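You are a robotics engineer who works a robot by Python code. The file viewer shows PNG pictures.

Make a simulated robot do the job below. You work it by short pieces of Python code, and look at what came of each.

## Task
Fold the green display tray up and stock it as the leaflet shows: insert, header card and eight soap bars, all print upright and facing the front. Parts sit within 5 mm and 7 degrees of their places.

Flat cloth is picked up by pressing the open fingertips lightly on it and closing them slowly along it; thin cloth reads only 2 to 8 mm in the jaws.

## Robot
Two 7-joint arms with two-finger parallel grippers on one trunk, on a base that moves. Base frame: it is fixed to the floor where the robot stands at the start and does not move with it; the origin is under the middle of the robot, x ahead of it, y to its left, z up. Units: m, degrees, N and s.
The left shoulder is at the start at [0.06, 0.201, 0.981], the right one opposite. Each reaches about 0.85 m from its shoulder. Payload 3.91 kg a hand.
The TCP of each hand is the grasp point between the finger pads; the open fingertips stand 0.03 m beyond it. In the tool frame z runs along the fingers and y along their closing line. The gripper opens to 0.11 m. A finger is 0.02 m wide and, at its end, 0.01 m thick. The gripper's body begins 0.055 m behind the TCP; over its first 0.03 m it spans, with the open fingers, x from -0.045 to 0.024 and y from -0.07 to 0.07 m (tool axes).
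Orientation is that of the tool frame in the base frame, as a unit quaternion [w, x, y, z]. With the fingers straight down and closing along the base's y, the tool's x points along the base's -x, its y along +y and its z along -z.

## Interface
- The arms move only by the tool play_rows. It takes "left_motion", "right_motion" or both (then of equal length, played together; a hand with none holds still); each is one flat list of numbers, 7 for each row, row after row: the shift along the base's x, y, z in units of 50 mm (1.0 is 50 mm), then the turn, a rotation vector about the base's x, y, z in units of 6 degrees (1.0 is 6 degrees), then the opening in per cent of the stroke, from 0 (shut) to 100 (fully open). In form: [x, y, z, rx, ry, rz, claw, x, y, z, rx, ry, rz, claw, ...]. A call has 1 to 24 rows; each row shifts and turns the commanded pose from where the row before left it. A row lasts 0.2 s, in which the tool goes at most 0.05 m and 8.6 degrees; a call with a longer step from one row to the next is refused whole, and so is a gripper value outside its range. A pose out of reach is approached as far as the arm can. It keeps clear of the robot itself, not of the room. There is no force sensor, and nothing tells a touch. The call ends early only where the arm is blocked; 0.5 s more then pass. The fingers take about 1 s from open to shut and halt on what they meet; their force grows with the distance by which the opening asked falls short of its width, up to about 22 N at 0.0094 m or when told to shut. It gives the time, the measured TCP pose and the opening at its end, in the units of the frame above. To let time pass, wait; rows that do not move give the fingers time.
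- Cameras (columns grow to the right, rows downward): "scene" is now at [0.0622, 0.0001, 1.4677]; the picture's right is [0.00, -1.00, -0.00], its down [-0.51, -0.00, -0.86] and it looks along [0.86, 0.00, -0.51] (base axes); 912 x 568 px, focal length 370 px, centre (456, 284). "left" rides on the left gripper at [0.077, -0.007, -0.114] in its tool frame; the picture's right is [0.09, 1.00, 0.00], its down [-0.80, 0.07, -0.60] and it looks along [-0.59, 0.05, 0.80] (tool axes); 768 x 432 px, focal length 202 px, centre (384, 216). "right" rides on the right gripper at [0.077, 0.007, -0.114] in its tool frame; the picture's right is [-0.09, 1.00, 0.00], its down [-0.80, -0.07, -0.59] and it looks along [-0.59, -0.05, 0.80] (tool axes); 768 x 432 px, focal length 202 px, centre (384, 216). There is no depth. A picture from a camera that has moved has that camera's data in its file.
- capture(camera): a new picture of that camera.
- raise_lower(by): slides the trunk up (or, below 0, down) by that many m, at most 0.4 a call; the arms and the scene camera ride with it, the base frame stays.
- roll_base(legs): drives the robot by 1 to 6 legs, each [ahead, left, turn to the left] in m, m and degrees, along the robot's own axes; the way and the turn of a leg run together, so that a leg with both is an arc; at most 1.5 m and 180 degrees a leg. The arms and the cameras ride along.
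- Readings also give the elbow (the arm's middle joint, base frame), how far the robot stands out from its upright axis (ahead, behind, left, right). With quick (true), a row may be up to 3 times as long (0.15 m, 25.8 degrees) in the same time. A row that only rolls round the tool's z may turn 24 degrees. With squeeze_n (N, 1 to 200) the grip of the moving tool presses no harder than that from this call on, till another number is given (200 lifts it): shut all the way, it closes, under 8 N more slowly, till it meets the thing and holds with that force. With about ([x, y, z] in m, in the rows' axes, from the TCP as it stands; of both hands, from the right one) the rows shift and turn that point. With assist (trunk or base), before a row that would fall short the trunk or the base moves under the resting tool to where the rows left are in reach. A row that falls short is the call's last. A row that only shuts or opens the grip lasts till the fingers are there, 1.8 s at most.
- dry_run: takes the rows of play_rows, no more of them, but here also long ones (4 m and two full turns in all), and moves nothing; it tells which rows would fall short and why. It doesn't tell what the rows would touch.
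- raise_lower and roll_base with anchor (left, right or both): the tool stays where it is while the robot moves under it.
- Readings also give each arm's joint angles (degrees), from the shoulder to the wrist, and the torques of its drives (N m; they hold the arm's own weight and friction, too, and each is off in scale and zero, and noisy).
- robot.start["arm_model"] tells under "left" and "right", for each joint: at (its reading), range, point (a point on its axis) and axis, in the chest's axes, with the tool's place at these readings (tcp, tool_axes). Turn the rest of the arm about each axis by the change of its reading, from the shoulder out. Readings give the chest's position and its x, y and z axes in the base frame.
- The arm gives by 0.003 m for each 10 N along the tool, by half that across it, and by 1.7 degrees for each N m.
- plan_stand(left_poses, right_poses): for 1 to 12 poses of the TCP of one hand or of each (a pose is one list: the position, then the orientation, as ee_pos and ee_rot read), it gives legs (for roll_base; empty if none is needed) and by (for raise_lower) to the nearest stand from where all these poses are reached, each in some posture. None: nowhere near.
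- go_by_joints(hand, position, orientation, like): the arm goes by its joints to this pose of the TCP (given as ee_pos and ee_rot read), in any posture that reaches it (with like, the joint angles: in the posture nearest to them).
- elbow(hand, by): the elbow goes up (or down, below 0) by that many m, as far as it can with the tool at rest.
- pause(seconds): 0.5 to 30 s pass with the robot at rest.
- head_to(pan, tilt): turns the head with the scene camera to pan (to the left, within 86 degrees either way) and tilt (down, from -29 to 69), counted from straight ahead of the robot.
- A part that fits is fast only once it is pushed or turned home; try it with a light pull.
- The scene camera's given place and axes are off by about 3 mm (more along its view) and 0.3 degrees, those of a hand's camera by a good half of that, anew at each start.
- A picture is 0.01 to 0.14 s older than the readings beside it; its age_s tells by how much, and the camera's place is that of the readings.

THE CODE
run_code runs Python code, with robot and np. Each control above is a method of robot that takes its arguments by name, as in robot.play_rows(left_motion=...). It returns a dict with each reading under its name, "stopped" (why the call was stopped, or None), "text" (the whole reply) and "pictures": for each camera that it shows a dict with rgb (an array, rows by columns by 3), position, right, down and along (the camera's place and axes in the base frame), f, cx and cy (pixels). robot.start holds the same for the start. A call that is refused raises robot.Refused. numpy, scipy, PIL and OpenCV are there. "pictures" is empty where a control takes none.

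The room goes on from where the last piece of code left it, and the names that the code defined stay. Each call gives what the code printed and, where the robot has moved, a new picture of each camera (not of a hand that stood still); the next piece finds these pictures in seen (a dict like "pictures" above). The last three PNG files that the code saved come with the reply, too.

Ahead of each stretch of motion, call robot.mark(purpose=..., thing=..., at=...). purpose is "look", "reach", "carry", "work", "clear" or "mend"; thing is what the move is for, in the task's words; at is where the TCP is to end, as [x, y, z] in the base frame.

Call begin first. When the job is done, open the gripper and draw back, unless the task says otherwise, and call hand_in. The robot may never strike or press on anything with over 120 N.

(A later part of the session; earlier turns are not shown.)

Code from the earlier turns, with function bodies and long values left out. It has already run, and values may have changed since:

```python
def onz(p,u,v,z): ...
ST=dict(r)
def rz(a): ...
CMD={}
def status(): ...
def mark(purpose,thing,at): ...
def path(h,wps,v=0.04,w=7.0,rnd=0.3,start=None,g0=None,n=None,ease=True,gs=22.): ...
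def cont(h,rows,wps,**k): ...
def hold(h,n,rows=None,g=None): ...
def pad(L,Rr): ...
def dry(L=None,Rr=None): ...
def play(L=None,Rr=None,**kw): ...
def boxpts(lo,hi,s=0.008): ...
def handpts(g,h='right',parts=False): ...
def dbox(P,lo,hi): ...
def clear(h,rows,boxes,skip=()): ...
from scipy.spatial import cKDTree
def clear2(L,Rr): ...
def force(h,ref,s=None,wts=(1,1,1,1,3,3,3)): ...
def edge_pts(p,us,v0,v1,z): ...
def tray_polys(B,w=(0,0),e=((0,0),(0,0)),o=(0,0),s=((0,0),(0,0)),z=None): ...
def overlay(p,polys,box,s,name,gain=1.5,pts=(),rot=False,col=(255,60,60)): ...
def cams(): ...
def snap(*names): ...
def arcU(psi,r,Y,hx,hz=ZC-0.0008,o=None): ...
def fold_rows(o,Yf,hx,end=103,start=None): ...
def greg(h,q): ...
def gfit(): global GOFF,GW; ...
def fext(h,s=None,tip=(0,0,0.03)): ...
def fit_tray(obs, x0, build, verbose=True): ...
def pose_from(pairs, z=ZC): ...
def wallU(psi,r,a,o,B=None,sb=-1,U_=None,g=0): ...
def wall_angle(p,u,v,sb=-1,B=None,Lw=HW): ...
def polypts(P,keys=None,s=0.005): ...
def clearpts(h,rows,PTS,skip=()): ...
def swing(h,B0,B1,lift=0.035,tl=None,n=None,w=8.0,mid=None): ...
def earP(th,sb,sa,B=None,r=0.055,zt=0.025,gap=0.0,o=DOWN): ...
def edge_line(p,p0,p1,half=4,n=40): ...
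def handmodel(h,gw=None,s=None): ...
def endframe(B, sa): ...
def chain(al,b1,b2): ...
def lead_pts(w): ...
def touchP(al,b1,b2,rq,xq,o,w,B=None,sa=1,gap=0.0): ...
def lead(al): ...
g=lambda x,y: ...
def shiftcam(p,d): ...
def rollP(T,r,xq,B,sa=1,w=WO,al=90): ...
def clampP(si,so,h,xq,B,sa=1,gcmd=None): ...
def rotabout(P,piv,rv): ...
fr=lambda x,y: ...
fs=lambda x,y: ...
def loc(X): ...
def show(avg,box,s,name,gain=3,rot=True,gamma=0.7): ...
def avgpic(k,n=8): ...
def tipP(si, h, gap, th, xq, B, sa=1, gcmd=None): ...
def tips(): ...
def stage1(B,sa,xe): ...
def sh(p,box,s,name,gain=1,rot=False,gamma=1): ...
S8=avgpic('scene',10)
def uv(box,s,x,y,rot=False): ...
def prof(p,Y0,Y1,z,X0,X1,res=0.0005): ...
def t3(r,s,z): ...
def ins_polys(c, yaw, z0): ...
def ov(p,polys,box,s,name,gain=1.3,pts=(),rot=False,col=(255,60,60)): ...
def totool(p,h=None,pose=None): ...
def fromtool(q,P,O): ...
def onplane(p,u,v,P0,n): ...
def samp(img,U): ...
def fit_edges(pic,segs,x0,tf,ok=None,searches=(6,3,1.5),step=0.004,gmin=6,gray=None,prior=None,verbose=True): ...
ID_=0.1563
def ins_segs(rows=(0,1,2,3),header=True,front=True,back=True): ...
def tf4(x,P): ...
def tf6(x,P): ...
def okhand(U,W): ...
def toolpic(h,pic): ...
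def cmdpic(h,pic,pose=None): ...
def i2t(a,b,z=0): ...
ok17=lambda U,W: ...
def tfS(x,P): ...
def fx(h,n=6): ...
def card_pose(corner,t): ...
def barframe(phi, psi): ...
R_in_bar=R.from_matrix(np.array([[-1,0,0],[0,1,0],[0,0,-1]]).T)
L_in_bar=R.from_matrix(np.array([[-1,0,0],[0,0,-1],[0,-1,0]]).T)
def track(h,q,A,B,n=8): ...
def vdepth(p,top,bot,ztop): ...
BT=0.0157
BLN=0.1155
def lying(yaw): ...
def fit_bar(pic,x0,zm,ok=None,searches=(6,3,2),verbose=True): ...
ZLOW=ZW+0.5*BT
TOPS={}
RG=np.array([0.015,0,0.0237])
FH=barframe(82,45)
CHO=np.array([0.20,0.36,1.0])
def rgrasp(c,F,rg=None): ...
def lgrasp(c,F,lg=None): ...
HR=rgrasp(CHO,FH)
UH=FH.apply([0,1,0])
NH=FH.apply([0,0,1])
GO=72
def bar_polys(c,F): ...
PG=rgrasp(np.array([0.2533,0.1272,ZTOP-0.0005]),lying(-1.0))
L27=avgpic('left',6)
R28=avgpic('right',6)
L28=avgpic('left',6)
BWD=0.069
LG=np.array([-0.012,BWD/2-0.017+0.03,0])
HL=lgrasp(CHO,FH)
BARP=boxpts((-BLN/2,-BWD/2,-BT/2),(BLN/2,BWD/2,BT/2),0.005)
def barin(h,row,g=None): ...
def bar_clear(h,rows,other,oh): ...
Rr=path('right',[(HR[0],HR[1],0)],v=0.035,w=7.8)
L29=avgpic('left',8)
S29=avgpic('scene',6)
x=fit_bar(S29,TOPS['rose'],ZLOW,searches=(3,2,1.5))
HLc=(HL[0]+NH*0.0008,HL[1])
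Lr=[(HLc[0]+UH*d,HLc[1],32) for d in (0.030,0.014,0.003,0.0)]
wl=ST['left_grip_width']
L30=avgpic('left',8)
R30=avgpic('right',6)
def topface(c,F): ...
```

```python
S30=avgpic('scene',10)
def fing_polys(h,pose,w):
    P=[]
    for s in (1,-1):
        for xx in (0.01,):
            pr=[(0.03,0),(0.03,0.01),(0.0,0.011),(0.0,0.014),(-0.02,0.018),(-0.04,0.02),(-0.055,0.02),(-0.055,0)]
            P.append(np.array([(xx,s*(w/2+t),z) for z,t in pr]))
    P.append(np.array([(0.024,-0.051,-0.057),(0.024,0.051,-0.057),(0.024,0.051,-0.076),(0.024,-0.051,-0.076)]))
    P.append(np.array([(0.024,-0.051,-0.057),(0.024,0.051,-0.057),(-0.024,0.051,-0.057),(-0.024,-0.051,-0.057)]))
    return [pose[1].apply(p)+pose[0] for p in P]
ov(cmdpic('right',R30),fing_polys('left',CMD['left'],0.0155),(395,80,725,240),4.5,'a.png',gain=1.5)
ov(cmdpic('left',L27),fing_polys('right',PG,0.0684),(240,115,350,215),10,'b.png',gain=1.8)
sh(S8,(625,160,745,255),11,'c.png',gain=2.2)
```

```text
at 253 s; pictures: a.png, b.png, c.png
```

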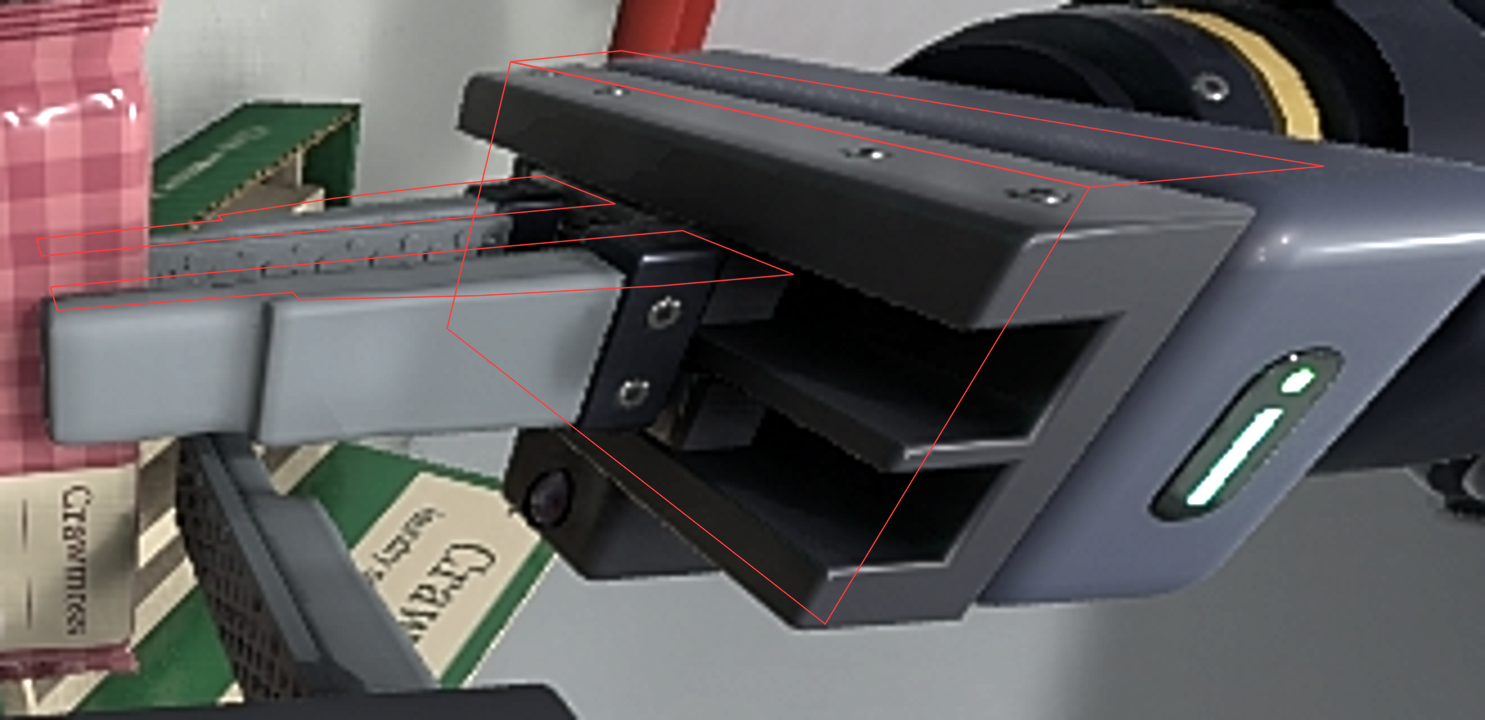

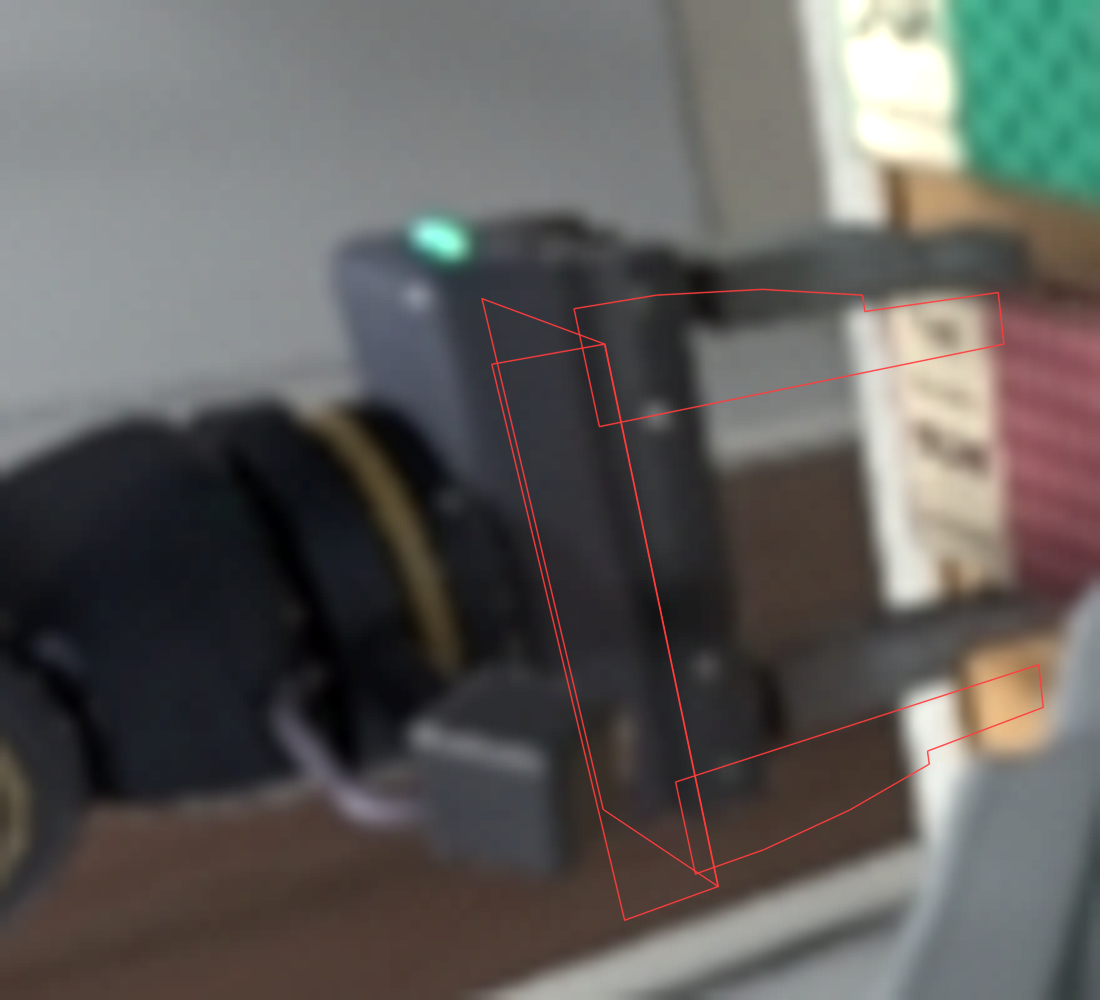

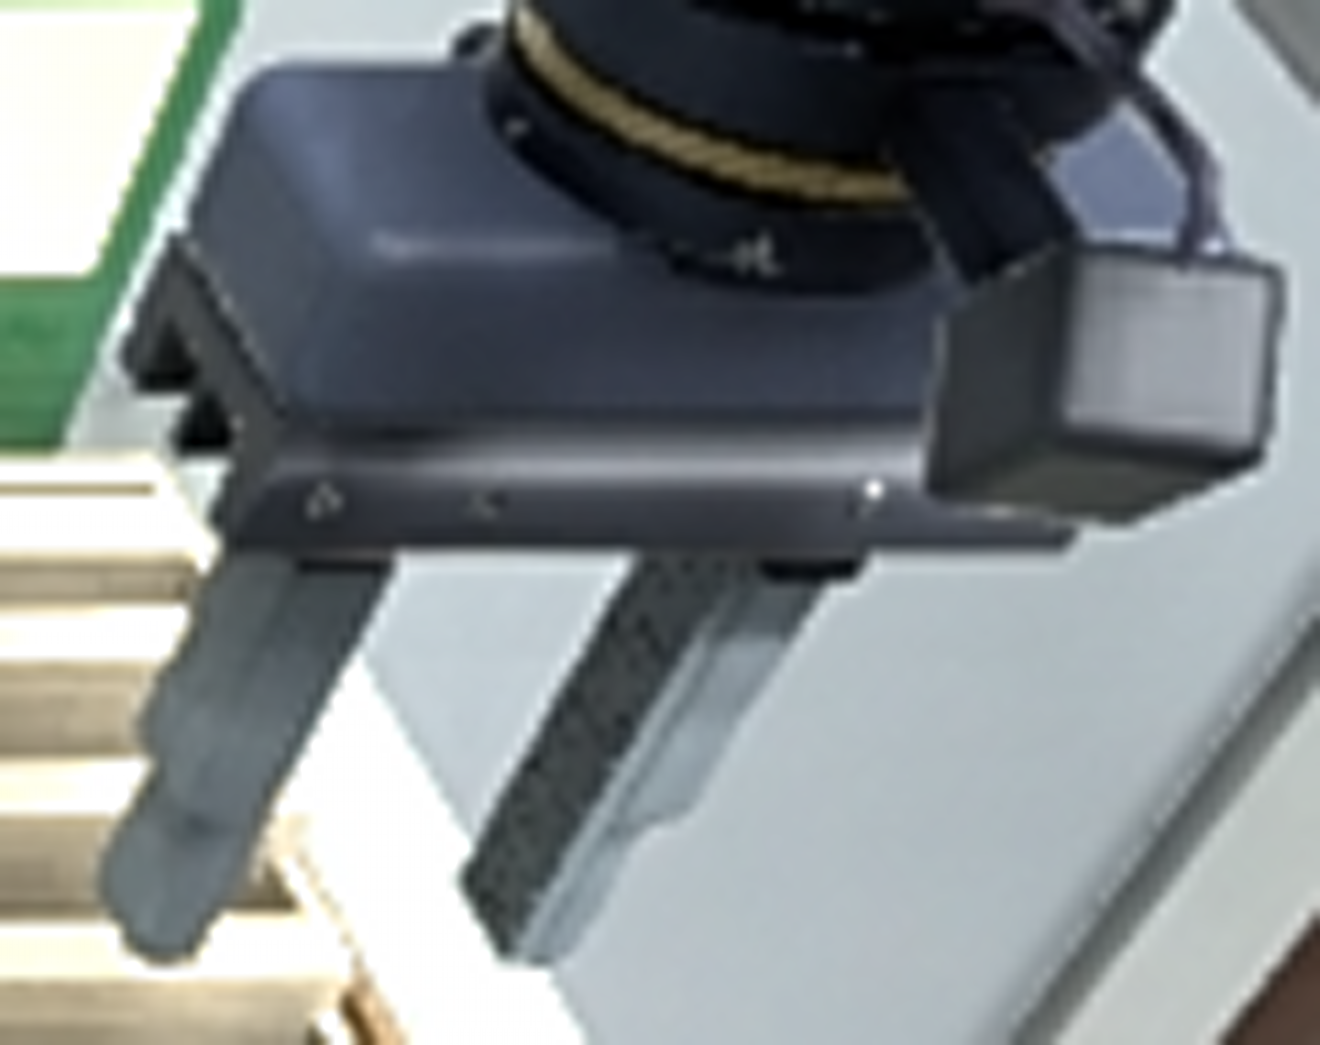

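```python
IH=[0.0331,0.0440,0.0549,0.0658]    # tops above the tray floor (0.8635)
IX=np.array([0.339,0.5527,0.8640,0.55])
def slot_pose(row,side,x=None,dz=0.0):
    x=IX if x is None else x
    c=tf4(x,np.array([0.0058+0.0336*row+0.0091-ID_/2,side*0.0608,IH[row]+BWD/2+dz])); return c,rz(x[3])*barframe(0,0)
def handpts(g,h='right',parts=False):
    w=g/100*0.11/2; F=[]
    for s in (1,-1):
        for z,t in [(0.03,0.01),(0.025,0.0102),(0.02,0.0105),(0.01,0.0105),(0.002,0.014),(-0.01,0.015),(-0.02,0.015),(-0.03,0.0155),(-0.04,0.016),(-0.054,0.016)]:
            for x in (-0.01,-0.005,0,0.005,0.01):
                for y in (w,w+t/2,w+t): F.append((x,s*y,z))
    yb=max(0.052,w+0.016)
    body=np.vstack([boxpts((-0.026,-yb,-0.076),(0.026,yb,-0.054),0.008),boxpts((-0.045,-0.06,-0.115),(0.035,0.06,-0.076),0.012)])
    an=np.linspace(0,2*np.pi,16,endpoint=False)
    wr=np.array([(0.045*np.cos(a),0.045*np.sin(a),z) for z in np.arange(-0.24,-0.11,0.015) for a in an])
    yc=0.007 if h=='right' else -0.007
    cam=np.vstack([boxpts((0.066,yc-0.015,-0.142),(0.102,yc+0.015,-0.108)),boxpts((0.04,yc-0.008,-0.165),(0.095,yc+0.008,-0.135))])
    d=dict(fing=np.array(F),body=body,wrist=wr,cam=cam)
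    return d if parts else np.vstack(list(d.values()))
HBOX={'hdr':((0.402,0.43,0.87),(0.411,0.675,1.044))}
FILLED=[]
def disp_boxes():
    B={'hdr':HBOX['hdr'],'wall':((0.253,0.417,0.86),(0.425,0.691,0.9165))}
    for k in range(4): B['st%d'%k]=((0.261+[0,0.024,0.0576,0.0912][k],0.428,0.86),(0.418,0.678,0.8645+IH[k]))
    for k,s in FILLED:
        c,_=slot_pose(k,s,dz=-0.0295); B['bar%d%+d'%(k,s)]=(c-[0.011,0.059,0.035],c+[0.011,0.059,0.035])
    return B
def bar_vs(h,rows,B):
    out={}
    for k,(lo,hi) in B.items():
        d=[dbox(barin(h,r),lo,hi).min() for r in rows]; i=int(np.argmin(d))
        if d[i]<0.03: out[k]=(round(float(d[i]),4),i)
    print('bar vs',out)
def to_slot(row,side,hov=0.007,up=0.022,front=0.0,wait=2):
    c,F=slot_pose(row,side,dz=hov); P,O=lgrasp(c,F)
    return cont('left',hold('left',wait),[(P+[-0.014-front,-0.012,up],O,0),(P,O,0)],v=0.036,w=8.0,rnd=0.45)
def to_pick(x,zm,hov=0.028,up=0.045):
    P,O=rgrasp(np.array([x[0],x[1],zm]),lying(x[2])); p0,o0=CMD['right']
    rows=[(p0+NH*d,o0,GO) for d in (0.010,0.030)]
    return cont('right',rows,[(P+[0,0,hov+up*0.5],O,GO),(P+[0,0,hov],O,GO)],v=0.036,w=8.0,rnd=0.45)
XB=np.array([0.2535,0.1268,3.0])
Lr=to_slot(3,+1); Rr=to_pick(XB,ZLOW,hov=0.044)
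print(len(Lr),len(Rr)); dry(Lr,Rr); clear2(Lr,Rr); L_,R_,_=pad(Lr,Rr); bar_clear('left',L_,R_,'right'); clear('left',Lr,disp_boxes()); bar_vs('left',Lr,disp_boxes())
print([r[0].round(3).tolist() for r in Lr])
```

```text
16 15
dry 16 rows: every row is in reach
hand-hand (0.0071, 0, array([-0.01 , -0.007,  0.002]), array([0.01 , 0.045, 0.025]))
bar-hand mm [5, 16, 23, 40, 59, 81, 109, 144, 183, 224, 267, 283, 303, 326, 348, 358] lowest [0.971, 0.971, 0.969, 0.965, 0.961, 0.958, 0.956, 0.954]
{('hdr', 'fing'): (0.0111, 15), ('hdr', 'body'): (0.0288, 15)}
bar vs {'hdr': (0.0176, 15), 'wall': (0.0203, 15), 'st1': (0.0283, 15), 'st2': (0.0174, 15), 'st3': (0.0065, 15)}
[[0.193, 0.394, 1.034], [0.193, 0.394, 1.034], [0.2, 0.403, 1.034], [0.213, 0.421, 1.035], [0.227, 0.439, 1.036], [0.241, 0.457, 1.036], [0.255, 0.475, 1.037], [0.269, 0.493, 1.037], [0.282, 0.511, 1.038], [0.296, 0.528, 1.038], [0.31, 0.546, 1.039], [0.324, 0.564, 1.039], [0.337, 0.582, 1.04], [0.351, 0.6, 1.04], [0.368, 0.619, 1.032], [0.376, 0.626, 1.019]]
at 253 s; pictures: scene
```

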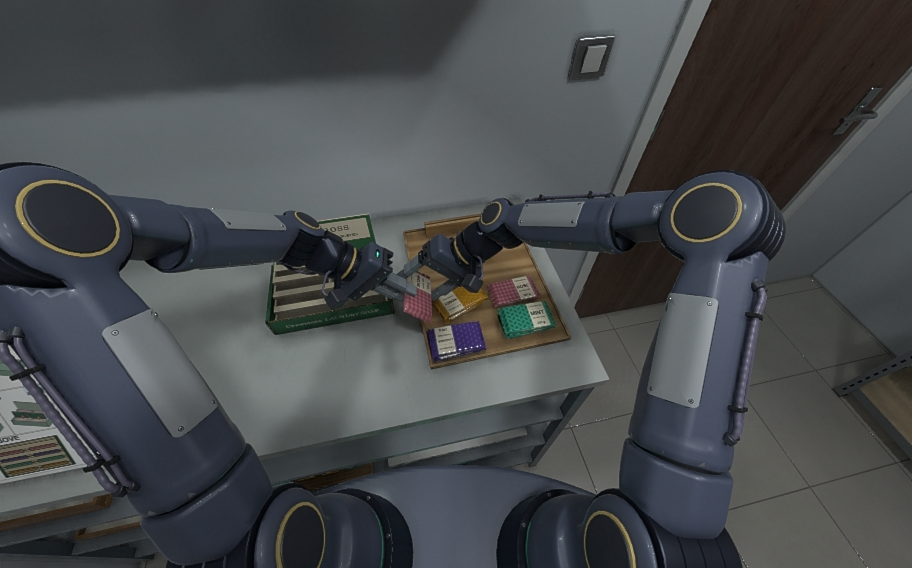

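```python
mark('carry','rose soap bar',Lr[-1][0]-[0,0,0.026])
play(Lr,Rr); status(); print(fext('left'))
L31=avgpic('left',12); S31=avgpic('scene',8); R31=avgpic('right',6)
C31=cmdpic('left',L31)
def slot_polys(x,rows=(0,1,2,3)):
    P=[]
    for k in rows:
        s0=0.0058+0.0336*k-ID_/2
        for b0,b1 in ((-0.1197,-0.002),(0.002,0.1197)): P.append(tf4(x,np.array([(s0,b0,IH[k]),(s0+0.0182,b0,IH[k]),(s0+0.0182,b1,IH[k]),(s0,b1,IH[k])])))
    return P
def held_left(lg=None):
    p,o=CMD['left']; F=o*L_in_bar.inv(); return p-F.apply(LG if lg is None else lg),F
def botface(c,F): return [F.apply(np.array([(-BLN/2,-BWD/2,-BT/2),(BLN/2,-BWD/2,-BT/2),(BLN/2,-BWD/2,BT/2),(-BLN/2,-BWD/2,BT/2)]))+c]
ov(C31,slot_polys(IX)+botface(*held_left()),(240,60,460,240),6,'a.png',gain=1.5)
sh(S31,(255,200,415,340),8,'b.png',gain=1.5)
```

```text
left pos [0.3737 0.6243 1.0188] err mm [-2.2 -1.6 -0. ] deg [0.  0.1 0. ] w 0.0155 q [13.1, 49.1, -1.3, 56.1, -19.4, 70.9, -85.4] tau [-5.57, -17.39, 2.0, -5.78, -0.05, 0.01, -0.04] elb [0.079 0.646 1.328]
right pos [0.2543 0.1094 0.9452] err mm [ 0.  -2.4  0.7] deg [0.1 0.1 0.2] w 0.0795 q [-19.2, 59.8, -26.3, 70.2, 3.2, 54.6, 77.8] tau [-6.29, -16.48, -0.26, -5.82, -0.02, -0.02, -0.03] elb [-0.001  0.148  1.334]
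stand [ -0.2952   0.3851 -11.7   ] chest z 1.1401 t 257.0
[ 0.  -0.1 -0.5]
at 257 s; pictures: scene, right, left, a.png, b.png
```

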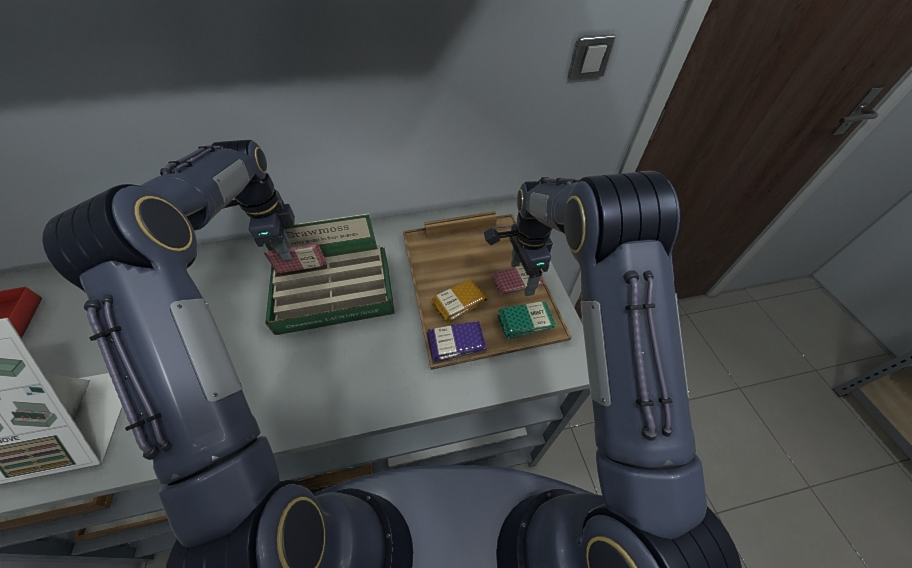

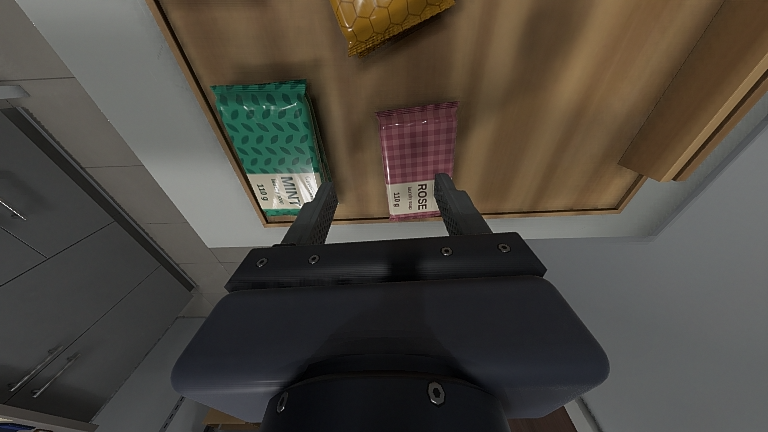

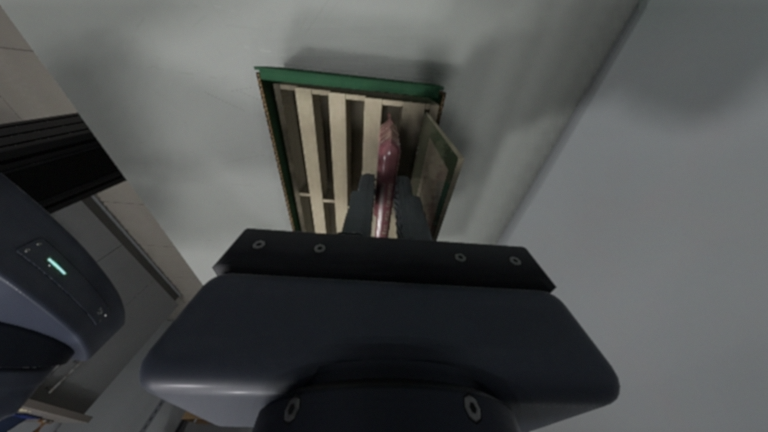

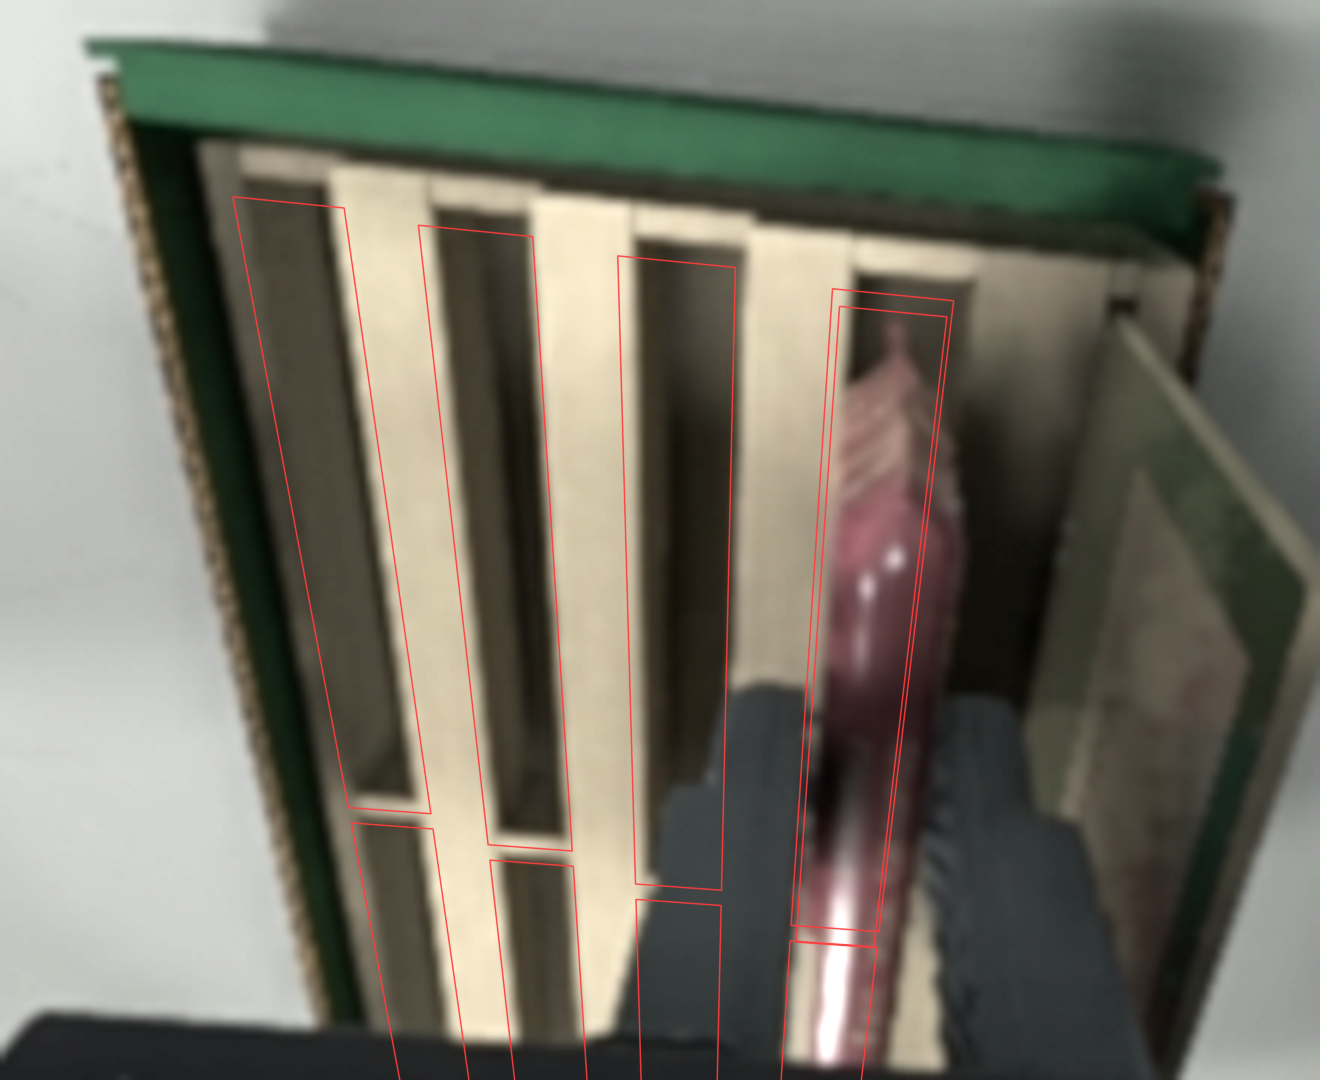

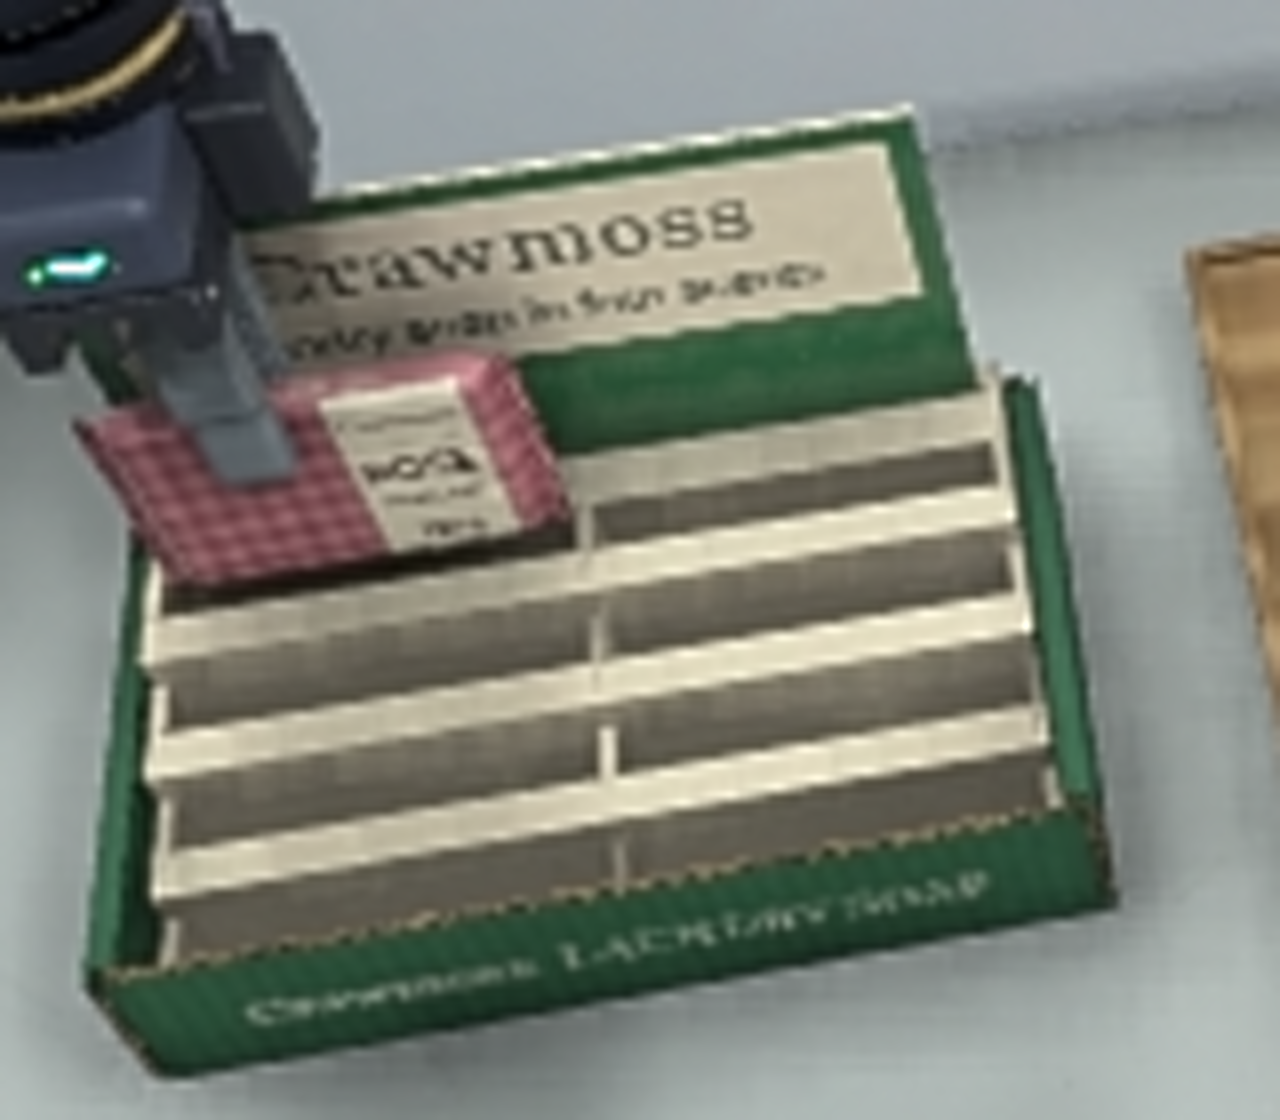

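```python
box=(395,205,585,375)
a=np.hstack([S30['rgb'][box[1]:box[3],box[0]:box[2]],S31['rgb'][box[1]:box[3],box[0]:box[2]]])
show(a,(0,0,a.shape[1],a.shape[0]),4,'a.png',gain=1.4,rot=False,gamma=1)
sh(R31,(200,0,540,240),4.2,'b.png',gain=1.3)
for r in Rr:
    W=r[1].apply(handpts(r[2],'right'))+r[0]; i=W[:,2].argmin(); print(r[0].round(3),'lowest',W[i].round(3))
```

```text
[0.212 0.334 1.024] lowest [0.22  0.319 0.968]
[0.21  0.32  1.038] lowest [0.218 0.305 0.982]
[0.212 0.311 1.035] lowest [0.217 0.294 0.979]
[0.215 0.293 1.029] lowest [0.216 0.273 0.973]
[0.219 0.275 1.023] lowest [0.214 0.252 0.968]
[0.223 0.257 1.016] lowest [0.213 0.232 0.964]
[0.227 0.239 1.01 ] lowest [0.211 0.213 0.96 ]
[0.231 0.22  1.004] lowest [0.209 0.195 0.956]
[0.235 0.202 0.998] lowest [0.208 0.177 0.952]
[0.239 0.184 0.992] lowest [0.206 0.16  0.949]
[0.243 0.166 0.985] lowest [0.205 0.144 0.946]
[0.247 0.148 0.979] lowest [0.205 0.128 0.943]
[0.25  0.13  0.973] lowest [0.205 0.113 0.94 ]
[0.254 0.112 0.962] lowest [0.205 0.1   0.932]
[0.254 0.112 0.945] lowest [0.294 0.104 0.915]
at 257 s; pictures: a.png, b.png
```

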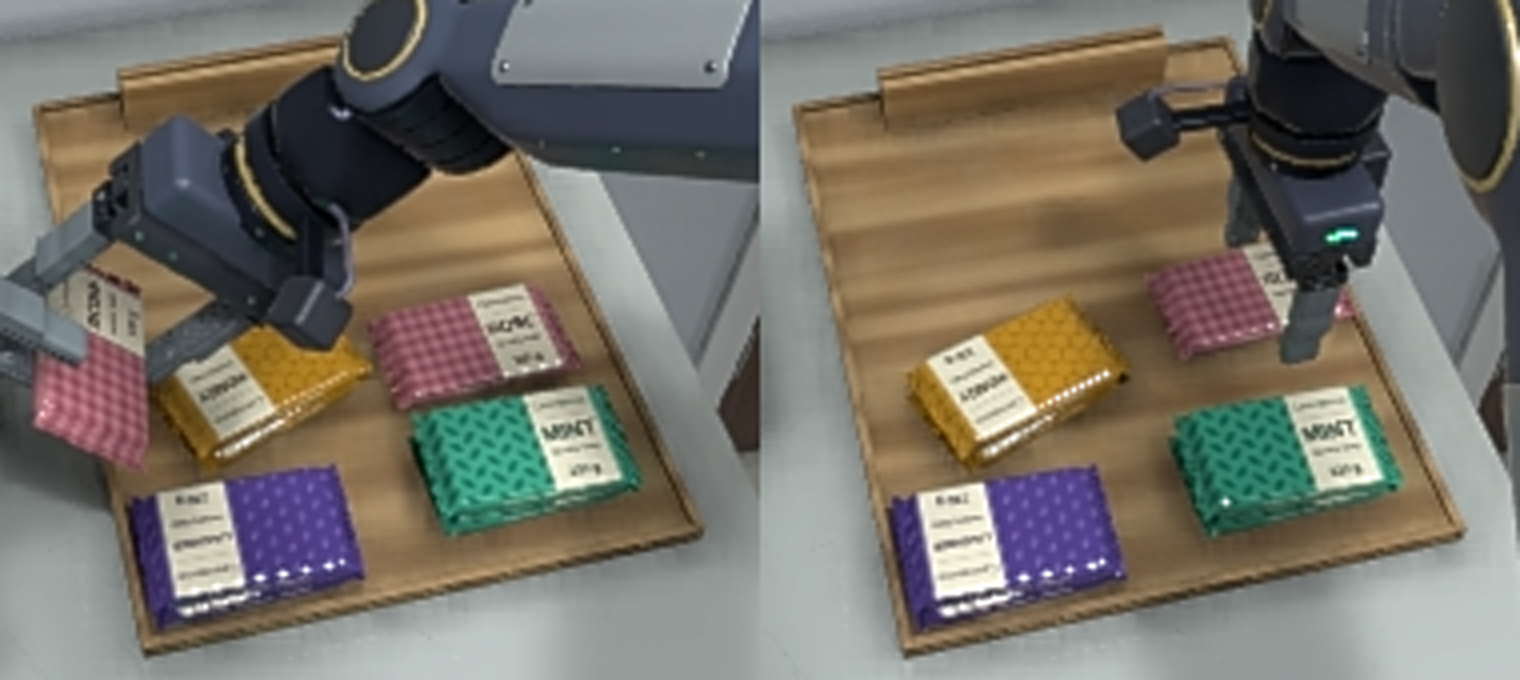

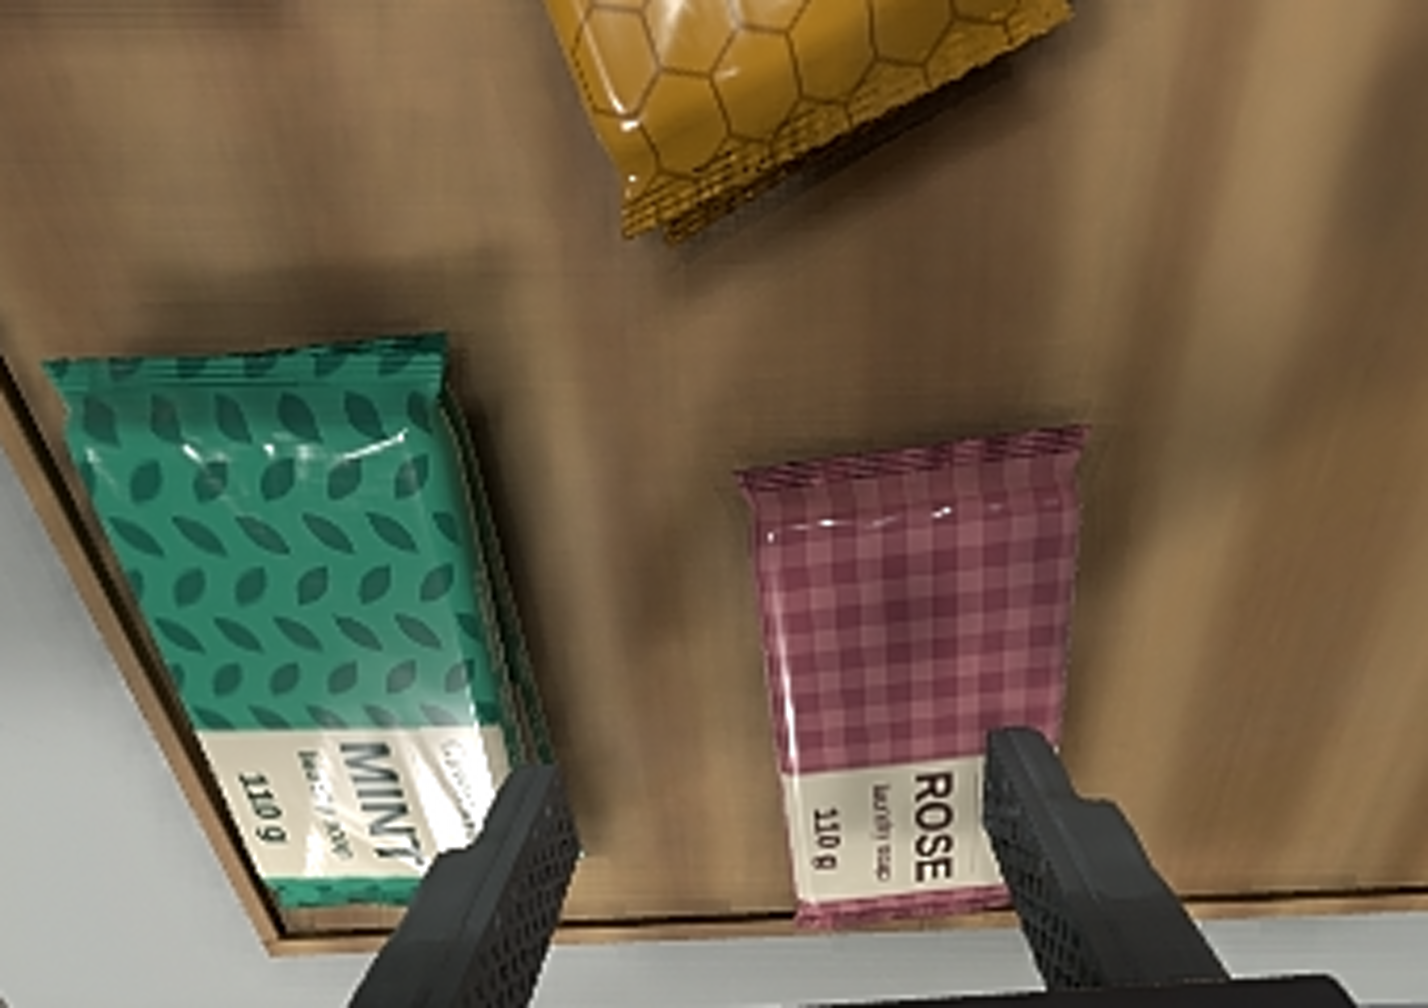

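```python
C31r=cmdpic('right',R31)
okr=lambda U,W:(U[:,1]<170)|((U[:,0]>345)&(U[:,0]<430))
xb=fit_bar(C31r,[0.287,0.108,4],ZLOW,ok=okr,searches=(8,4,2)); print(xb.round(4))
ov(C31r,bar_polys(np.array([xb[0],xb[1],ZLOW]),lying(xb[2])),(340,80,500,240),6,'a.png')
def ins_segs2(row,side):
    """edges seen from the left hand over slot (row,side): rows in front, and the slot's own near end"""
    S=[]; o=ID_/2
    for k in range(4):
        s0=0.0058+0.0336*k-o; z=IH[k]; a0=[0,0.024,0.0576,0.0912][k]-o
        if k<=row:
            if k>0: S.append(((a0,-0.118,z),(a0,0.118,z),(1,0,0)))
            if k<row and k>0:
                for b0,b1 in ((-0.116,-0.006),(0.006,0.116)): S.append(((s0,b0,z),(s0,b1,z),(-1,0,0)))
            if k<row or side>0: S.append(((s0+0.004,0.1197,z),(s0+0.014,0.1197,z),(0,1,0)))
            if k<row:
                for b_,d in ((-0.002,1),(0.002,-1)): S.append(((s0+0.004,b_,z),(s0+0.014,b_,z),(0,d,0)))
    return S
def okleft(U,W): return (U[:,1]<226)&~((U[:,1]>168)&(U[:,0]>358-(U[:,1]-168)*0.36)&(U[:,0]<440))&~((U[:,1]>117)&(U[:,0]>375)&(U[:,0]<404))
x=fit_edges(C31,ins_segs2(3,1),IX+[0.002,0.002,0,0],tf4,okleft,searches=(4,3,2.5),gmin=4,step=0.003); print(x.round(4))
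x2=fit_edges(C31,ins_segs2(3,1),x,tf4,okleft,searches=(2.5,),gmin=4,step=0.003,prior=lambda x:[(x[2]-IX[2])*1e4]); print(x2.round(4))
ov(C31,slot_polys(x)+botface(*held_left()),(330,85,430,185),11,'b.png',gain=2)
```

```text
n 50 rms px 0.42 per seg {0: -0.33, 1: -0.56, 3: 0.0}
[0.2865 0.1069 4.8228]
n 229 rms px 0.29 per seg {0: -0.1, 1: 0.21, 2: 0.48, 3: 0.14, 4: 0.48, 5: 0.35, 6: 0.04, 7: 0.27, 8: 0.46, 9: 0.25, 11: 0.37, 12: 0.05, 15: 0.23, 16: -0.02}
[0.341  0.5559 0.8654 0.3124]
n 229 rms px 0.33 per seg {0: -0.15, 1: 0.63, 2: 0.07, 3: 0.27, 4: 0.47, 5: 0.27, 6: -0.03, 7: 0.7, 8: 0.04, 9: 0.22, 11: 0.47, 12: -0.05, 15: 0.01, 16: -0.16}
[0.3406 0.5556 0.864  0.2642]
at 257 s; pictures: a.png, b.png
```

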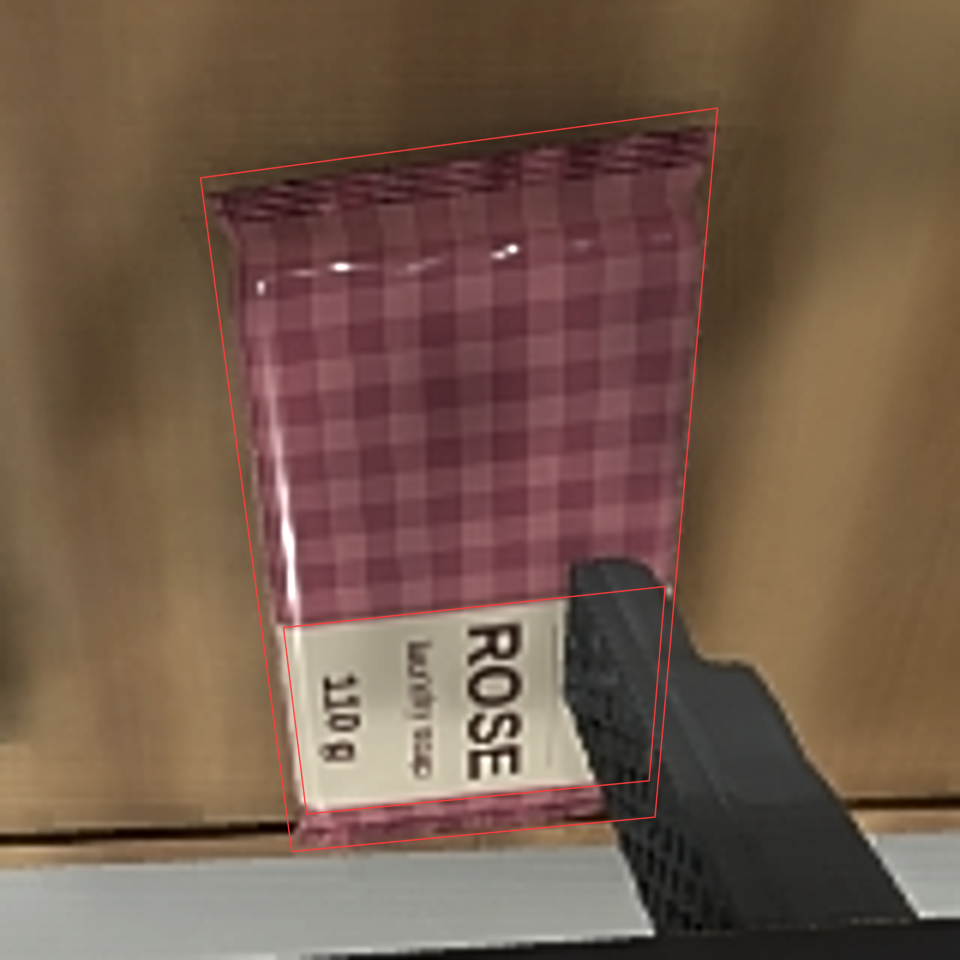

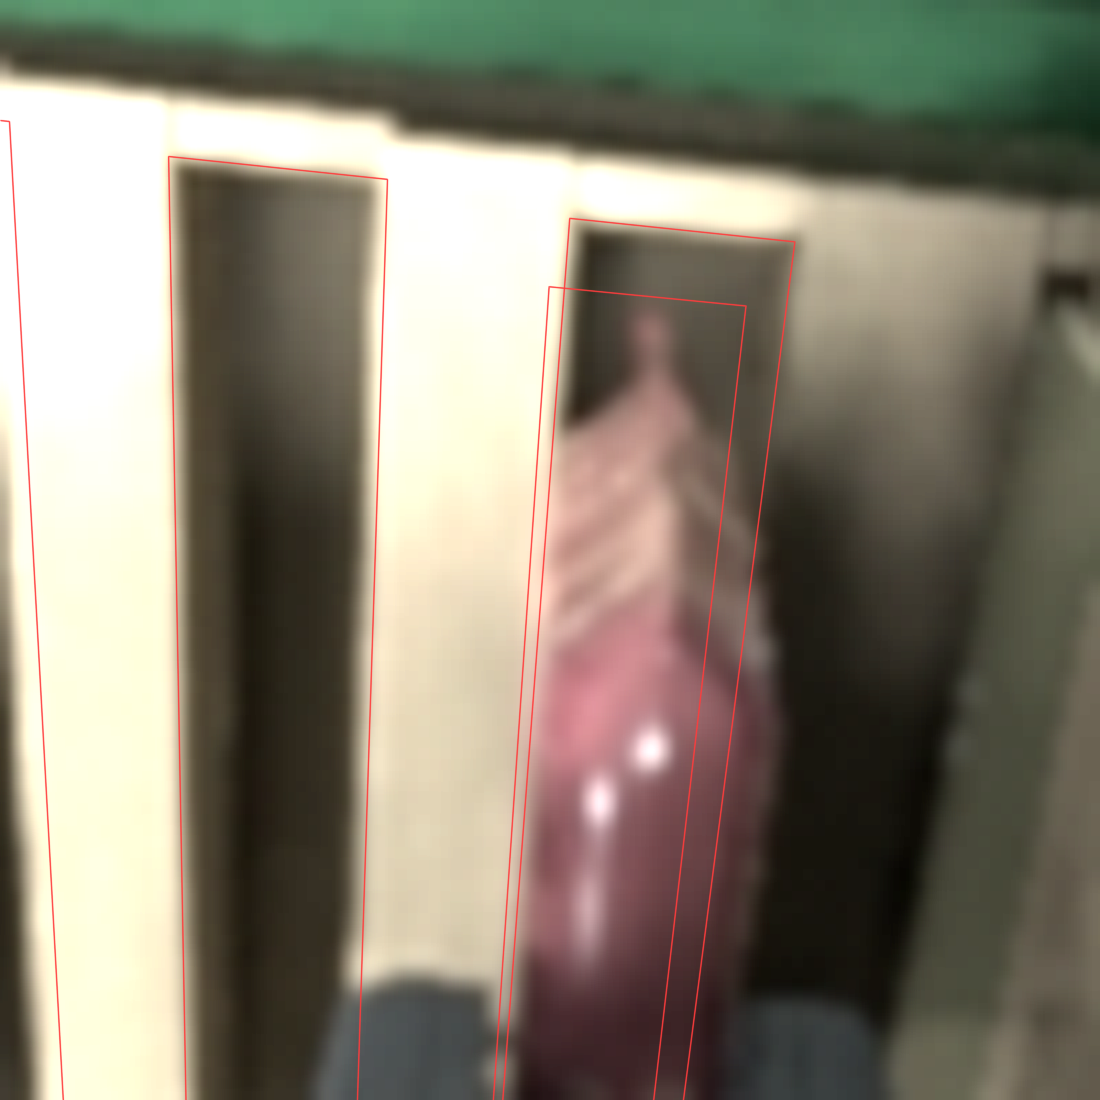

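```python
def offsets(C,x,row,side,tip_uv):
    c,F=held_left(); tipz=c[2]-0.0338
    T=onz(C,*tip_uv,tipz); e=tf4(x,np.array([0.0058+0.0336*row+0.0091-ID_/2,0.1197 if side>0 else -0.002,IH[row]]))
    Fm=F.apply([-1,0,0]); 
    print('tip',T.round(4),'in bar',F.inv().apply(T-c).round(4),'slot end',e.round(4),'end-tip',(e-T).round(4),'hand yaw',round((F*barframe(0,0).inv()).as_euler('xyz',degrees=True)[2],2),'insert yaw',round(x[3],2))
    return e-T
d=offsets(C31,x,3,1,uv((330,85,430,185),11,648,310)); d=offsets(C31,x2,3,1,uv((330,85,430,185),11,648,310))
print(onz(C31,*uv((330,85,430,185),11,683,236),0.9305), onz(C31,*uv((330,85,430,185),11,576,230),0.9305),onz(C31,*uv((330,85,430,185),11,793,245),0.9305))
```

```text
tip [0.3755 0.6708 0.9375] in bar [-0.0569 -0.0338 -0.0001] slot end [0.3779 0.6758 0.9312] end-tip [ 0.0024  0.005  -0.0063] hand yaw 0.55 insert yaw 0.31
tip [0.3755 0.6708 0.9375] in bar [-0.0569 -0.0338 -0.0001] slot end [0.3776 0.6755 0.9298] end-tip [ 0.0021  0.0047 -0.0077] hand yaw 0.55 insert yaw 0.26
[0.378  0.6752 0.9305] [0.3693 0.6748 0.9305] [0.3869 0.6755 0.9305]
at 257 s; pictures: none, as the robot has not moved
```

```python
p0,o0=CMD['left']; o1=rz(-0.13)*o0; p1=p0+[0.0016,0.0020,-0.003]
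XB=np.array([0.2860,0.1075,4.6]); PG=rgrasp(np.array([XB[0],XB[1],ZLOW]),lying(XB[2]))
Rr=path('right',[(PG[0]+[0,0,0.03],PG[1],GO)],v=0.018); dry(None,Rr)
play([(p1,o1,0)]*1,Rr); status()
L32=avgpic('left',10); R32=avgpic('right',6); C32=cmdpic('left',L32)
x=fit_edges(C32,ins_segs2(3,1),x,tf4,okleft,searches=(4,3,2.5),gmin=4,step=0.003,prior=lambda x:[(x[2]-0.865)*2e3]); print(x.round(4))
d=offsets(C32,x,3,1,uv((330,85,430,185),11,648,310))
ov(C32,slot_polys(x)+botface(*held_left()),(330,85,430,185),11,'b.png',gain=2)
C32r=cmdpic('right',R32); xb=fit_bar(C32r,XB,ZLOW,ok=okr); print(xb.round(4))
ov(C32r,bar_polys(np.array([xb[0],xb[1],ZLOW]),lying(xb[2])),(300,60,480,240),5,'a.png')
```

```text
dry 4 rows: every row is in reach
left pos [0.3753 0.6267 1.0157] err mm [-2.2 -1.2 -0.1] deg [0.  0.1 0.2] w 0.0155 q [13.4, 49.6, -1.3, 55.7, -19.4, 70.8, -85.7] tau [-5.51, -17.65, 1.93, -5.9, 0.0, 0.04, -0.04] elb [0.077 0.647 1.326]
right pos [0.287  0.0907 0.9322] err mm [-0.2 -1.8  1.7] deg [ 0.   0.2 -0. ] w 0.0795 q [-14.7, 65.8, -25.3, 58.3, 3.4, 59.4, 75.1] tau [-6.69, -17.43, -0.18, -5.64, 0.02, -0.06, 0.0] elb [0.019 0.14  1.297]
stand [ -0.2952   0.3851 -11.7   ] chest z 1.1401 t 258.1
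n 224 rms px 0.29 per seg {0: -0.06, 1: 0.18, 2: 0.43, 3: 0.14, 4: 0.4, 5: 0.3, 6: -0.07, 7: 0.37, 8: 0.41, 9: 0.27, 11: 0.36, 12: 0.14, 15: 0.2, 16: -0.05}
[0.3407 0.5557 0.865  0.1928]
tip [0.3772 0.6728 0.9345] in bar [-0.0569 -0.0338 -0.0001] slot end [0.3778 0.6755 0.9308] end-tip [ 0.0006  0.0028 -0.0037] hand yaw 0.42 insert yaw 0.19
n 72 rms px 0.48 per seg {0: -0.41, 1: -0.69, 2: 0.11, 3: 0.16}
[0.2873 0.1063 4.9662]
at 258 s; pictures: scene, right, b.png, a.png
```

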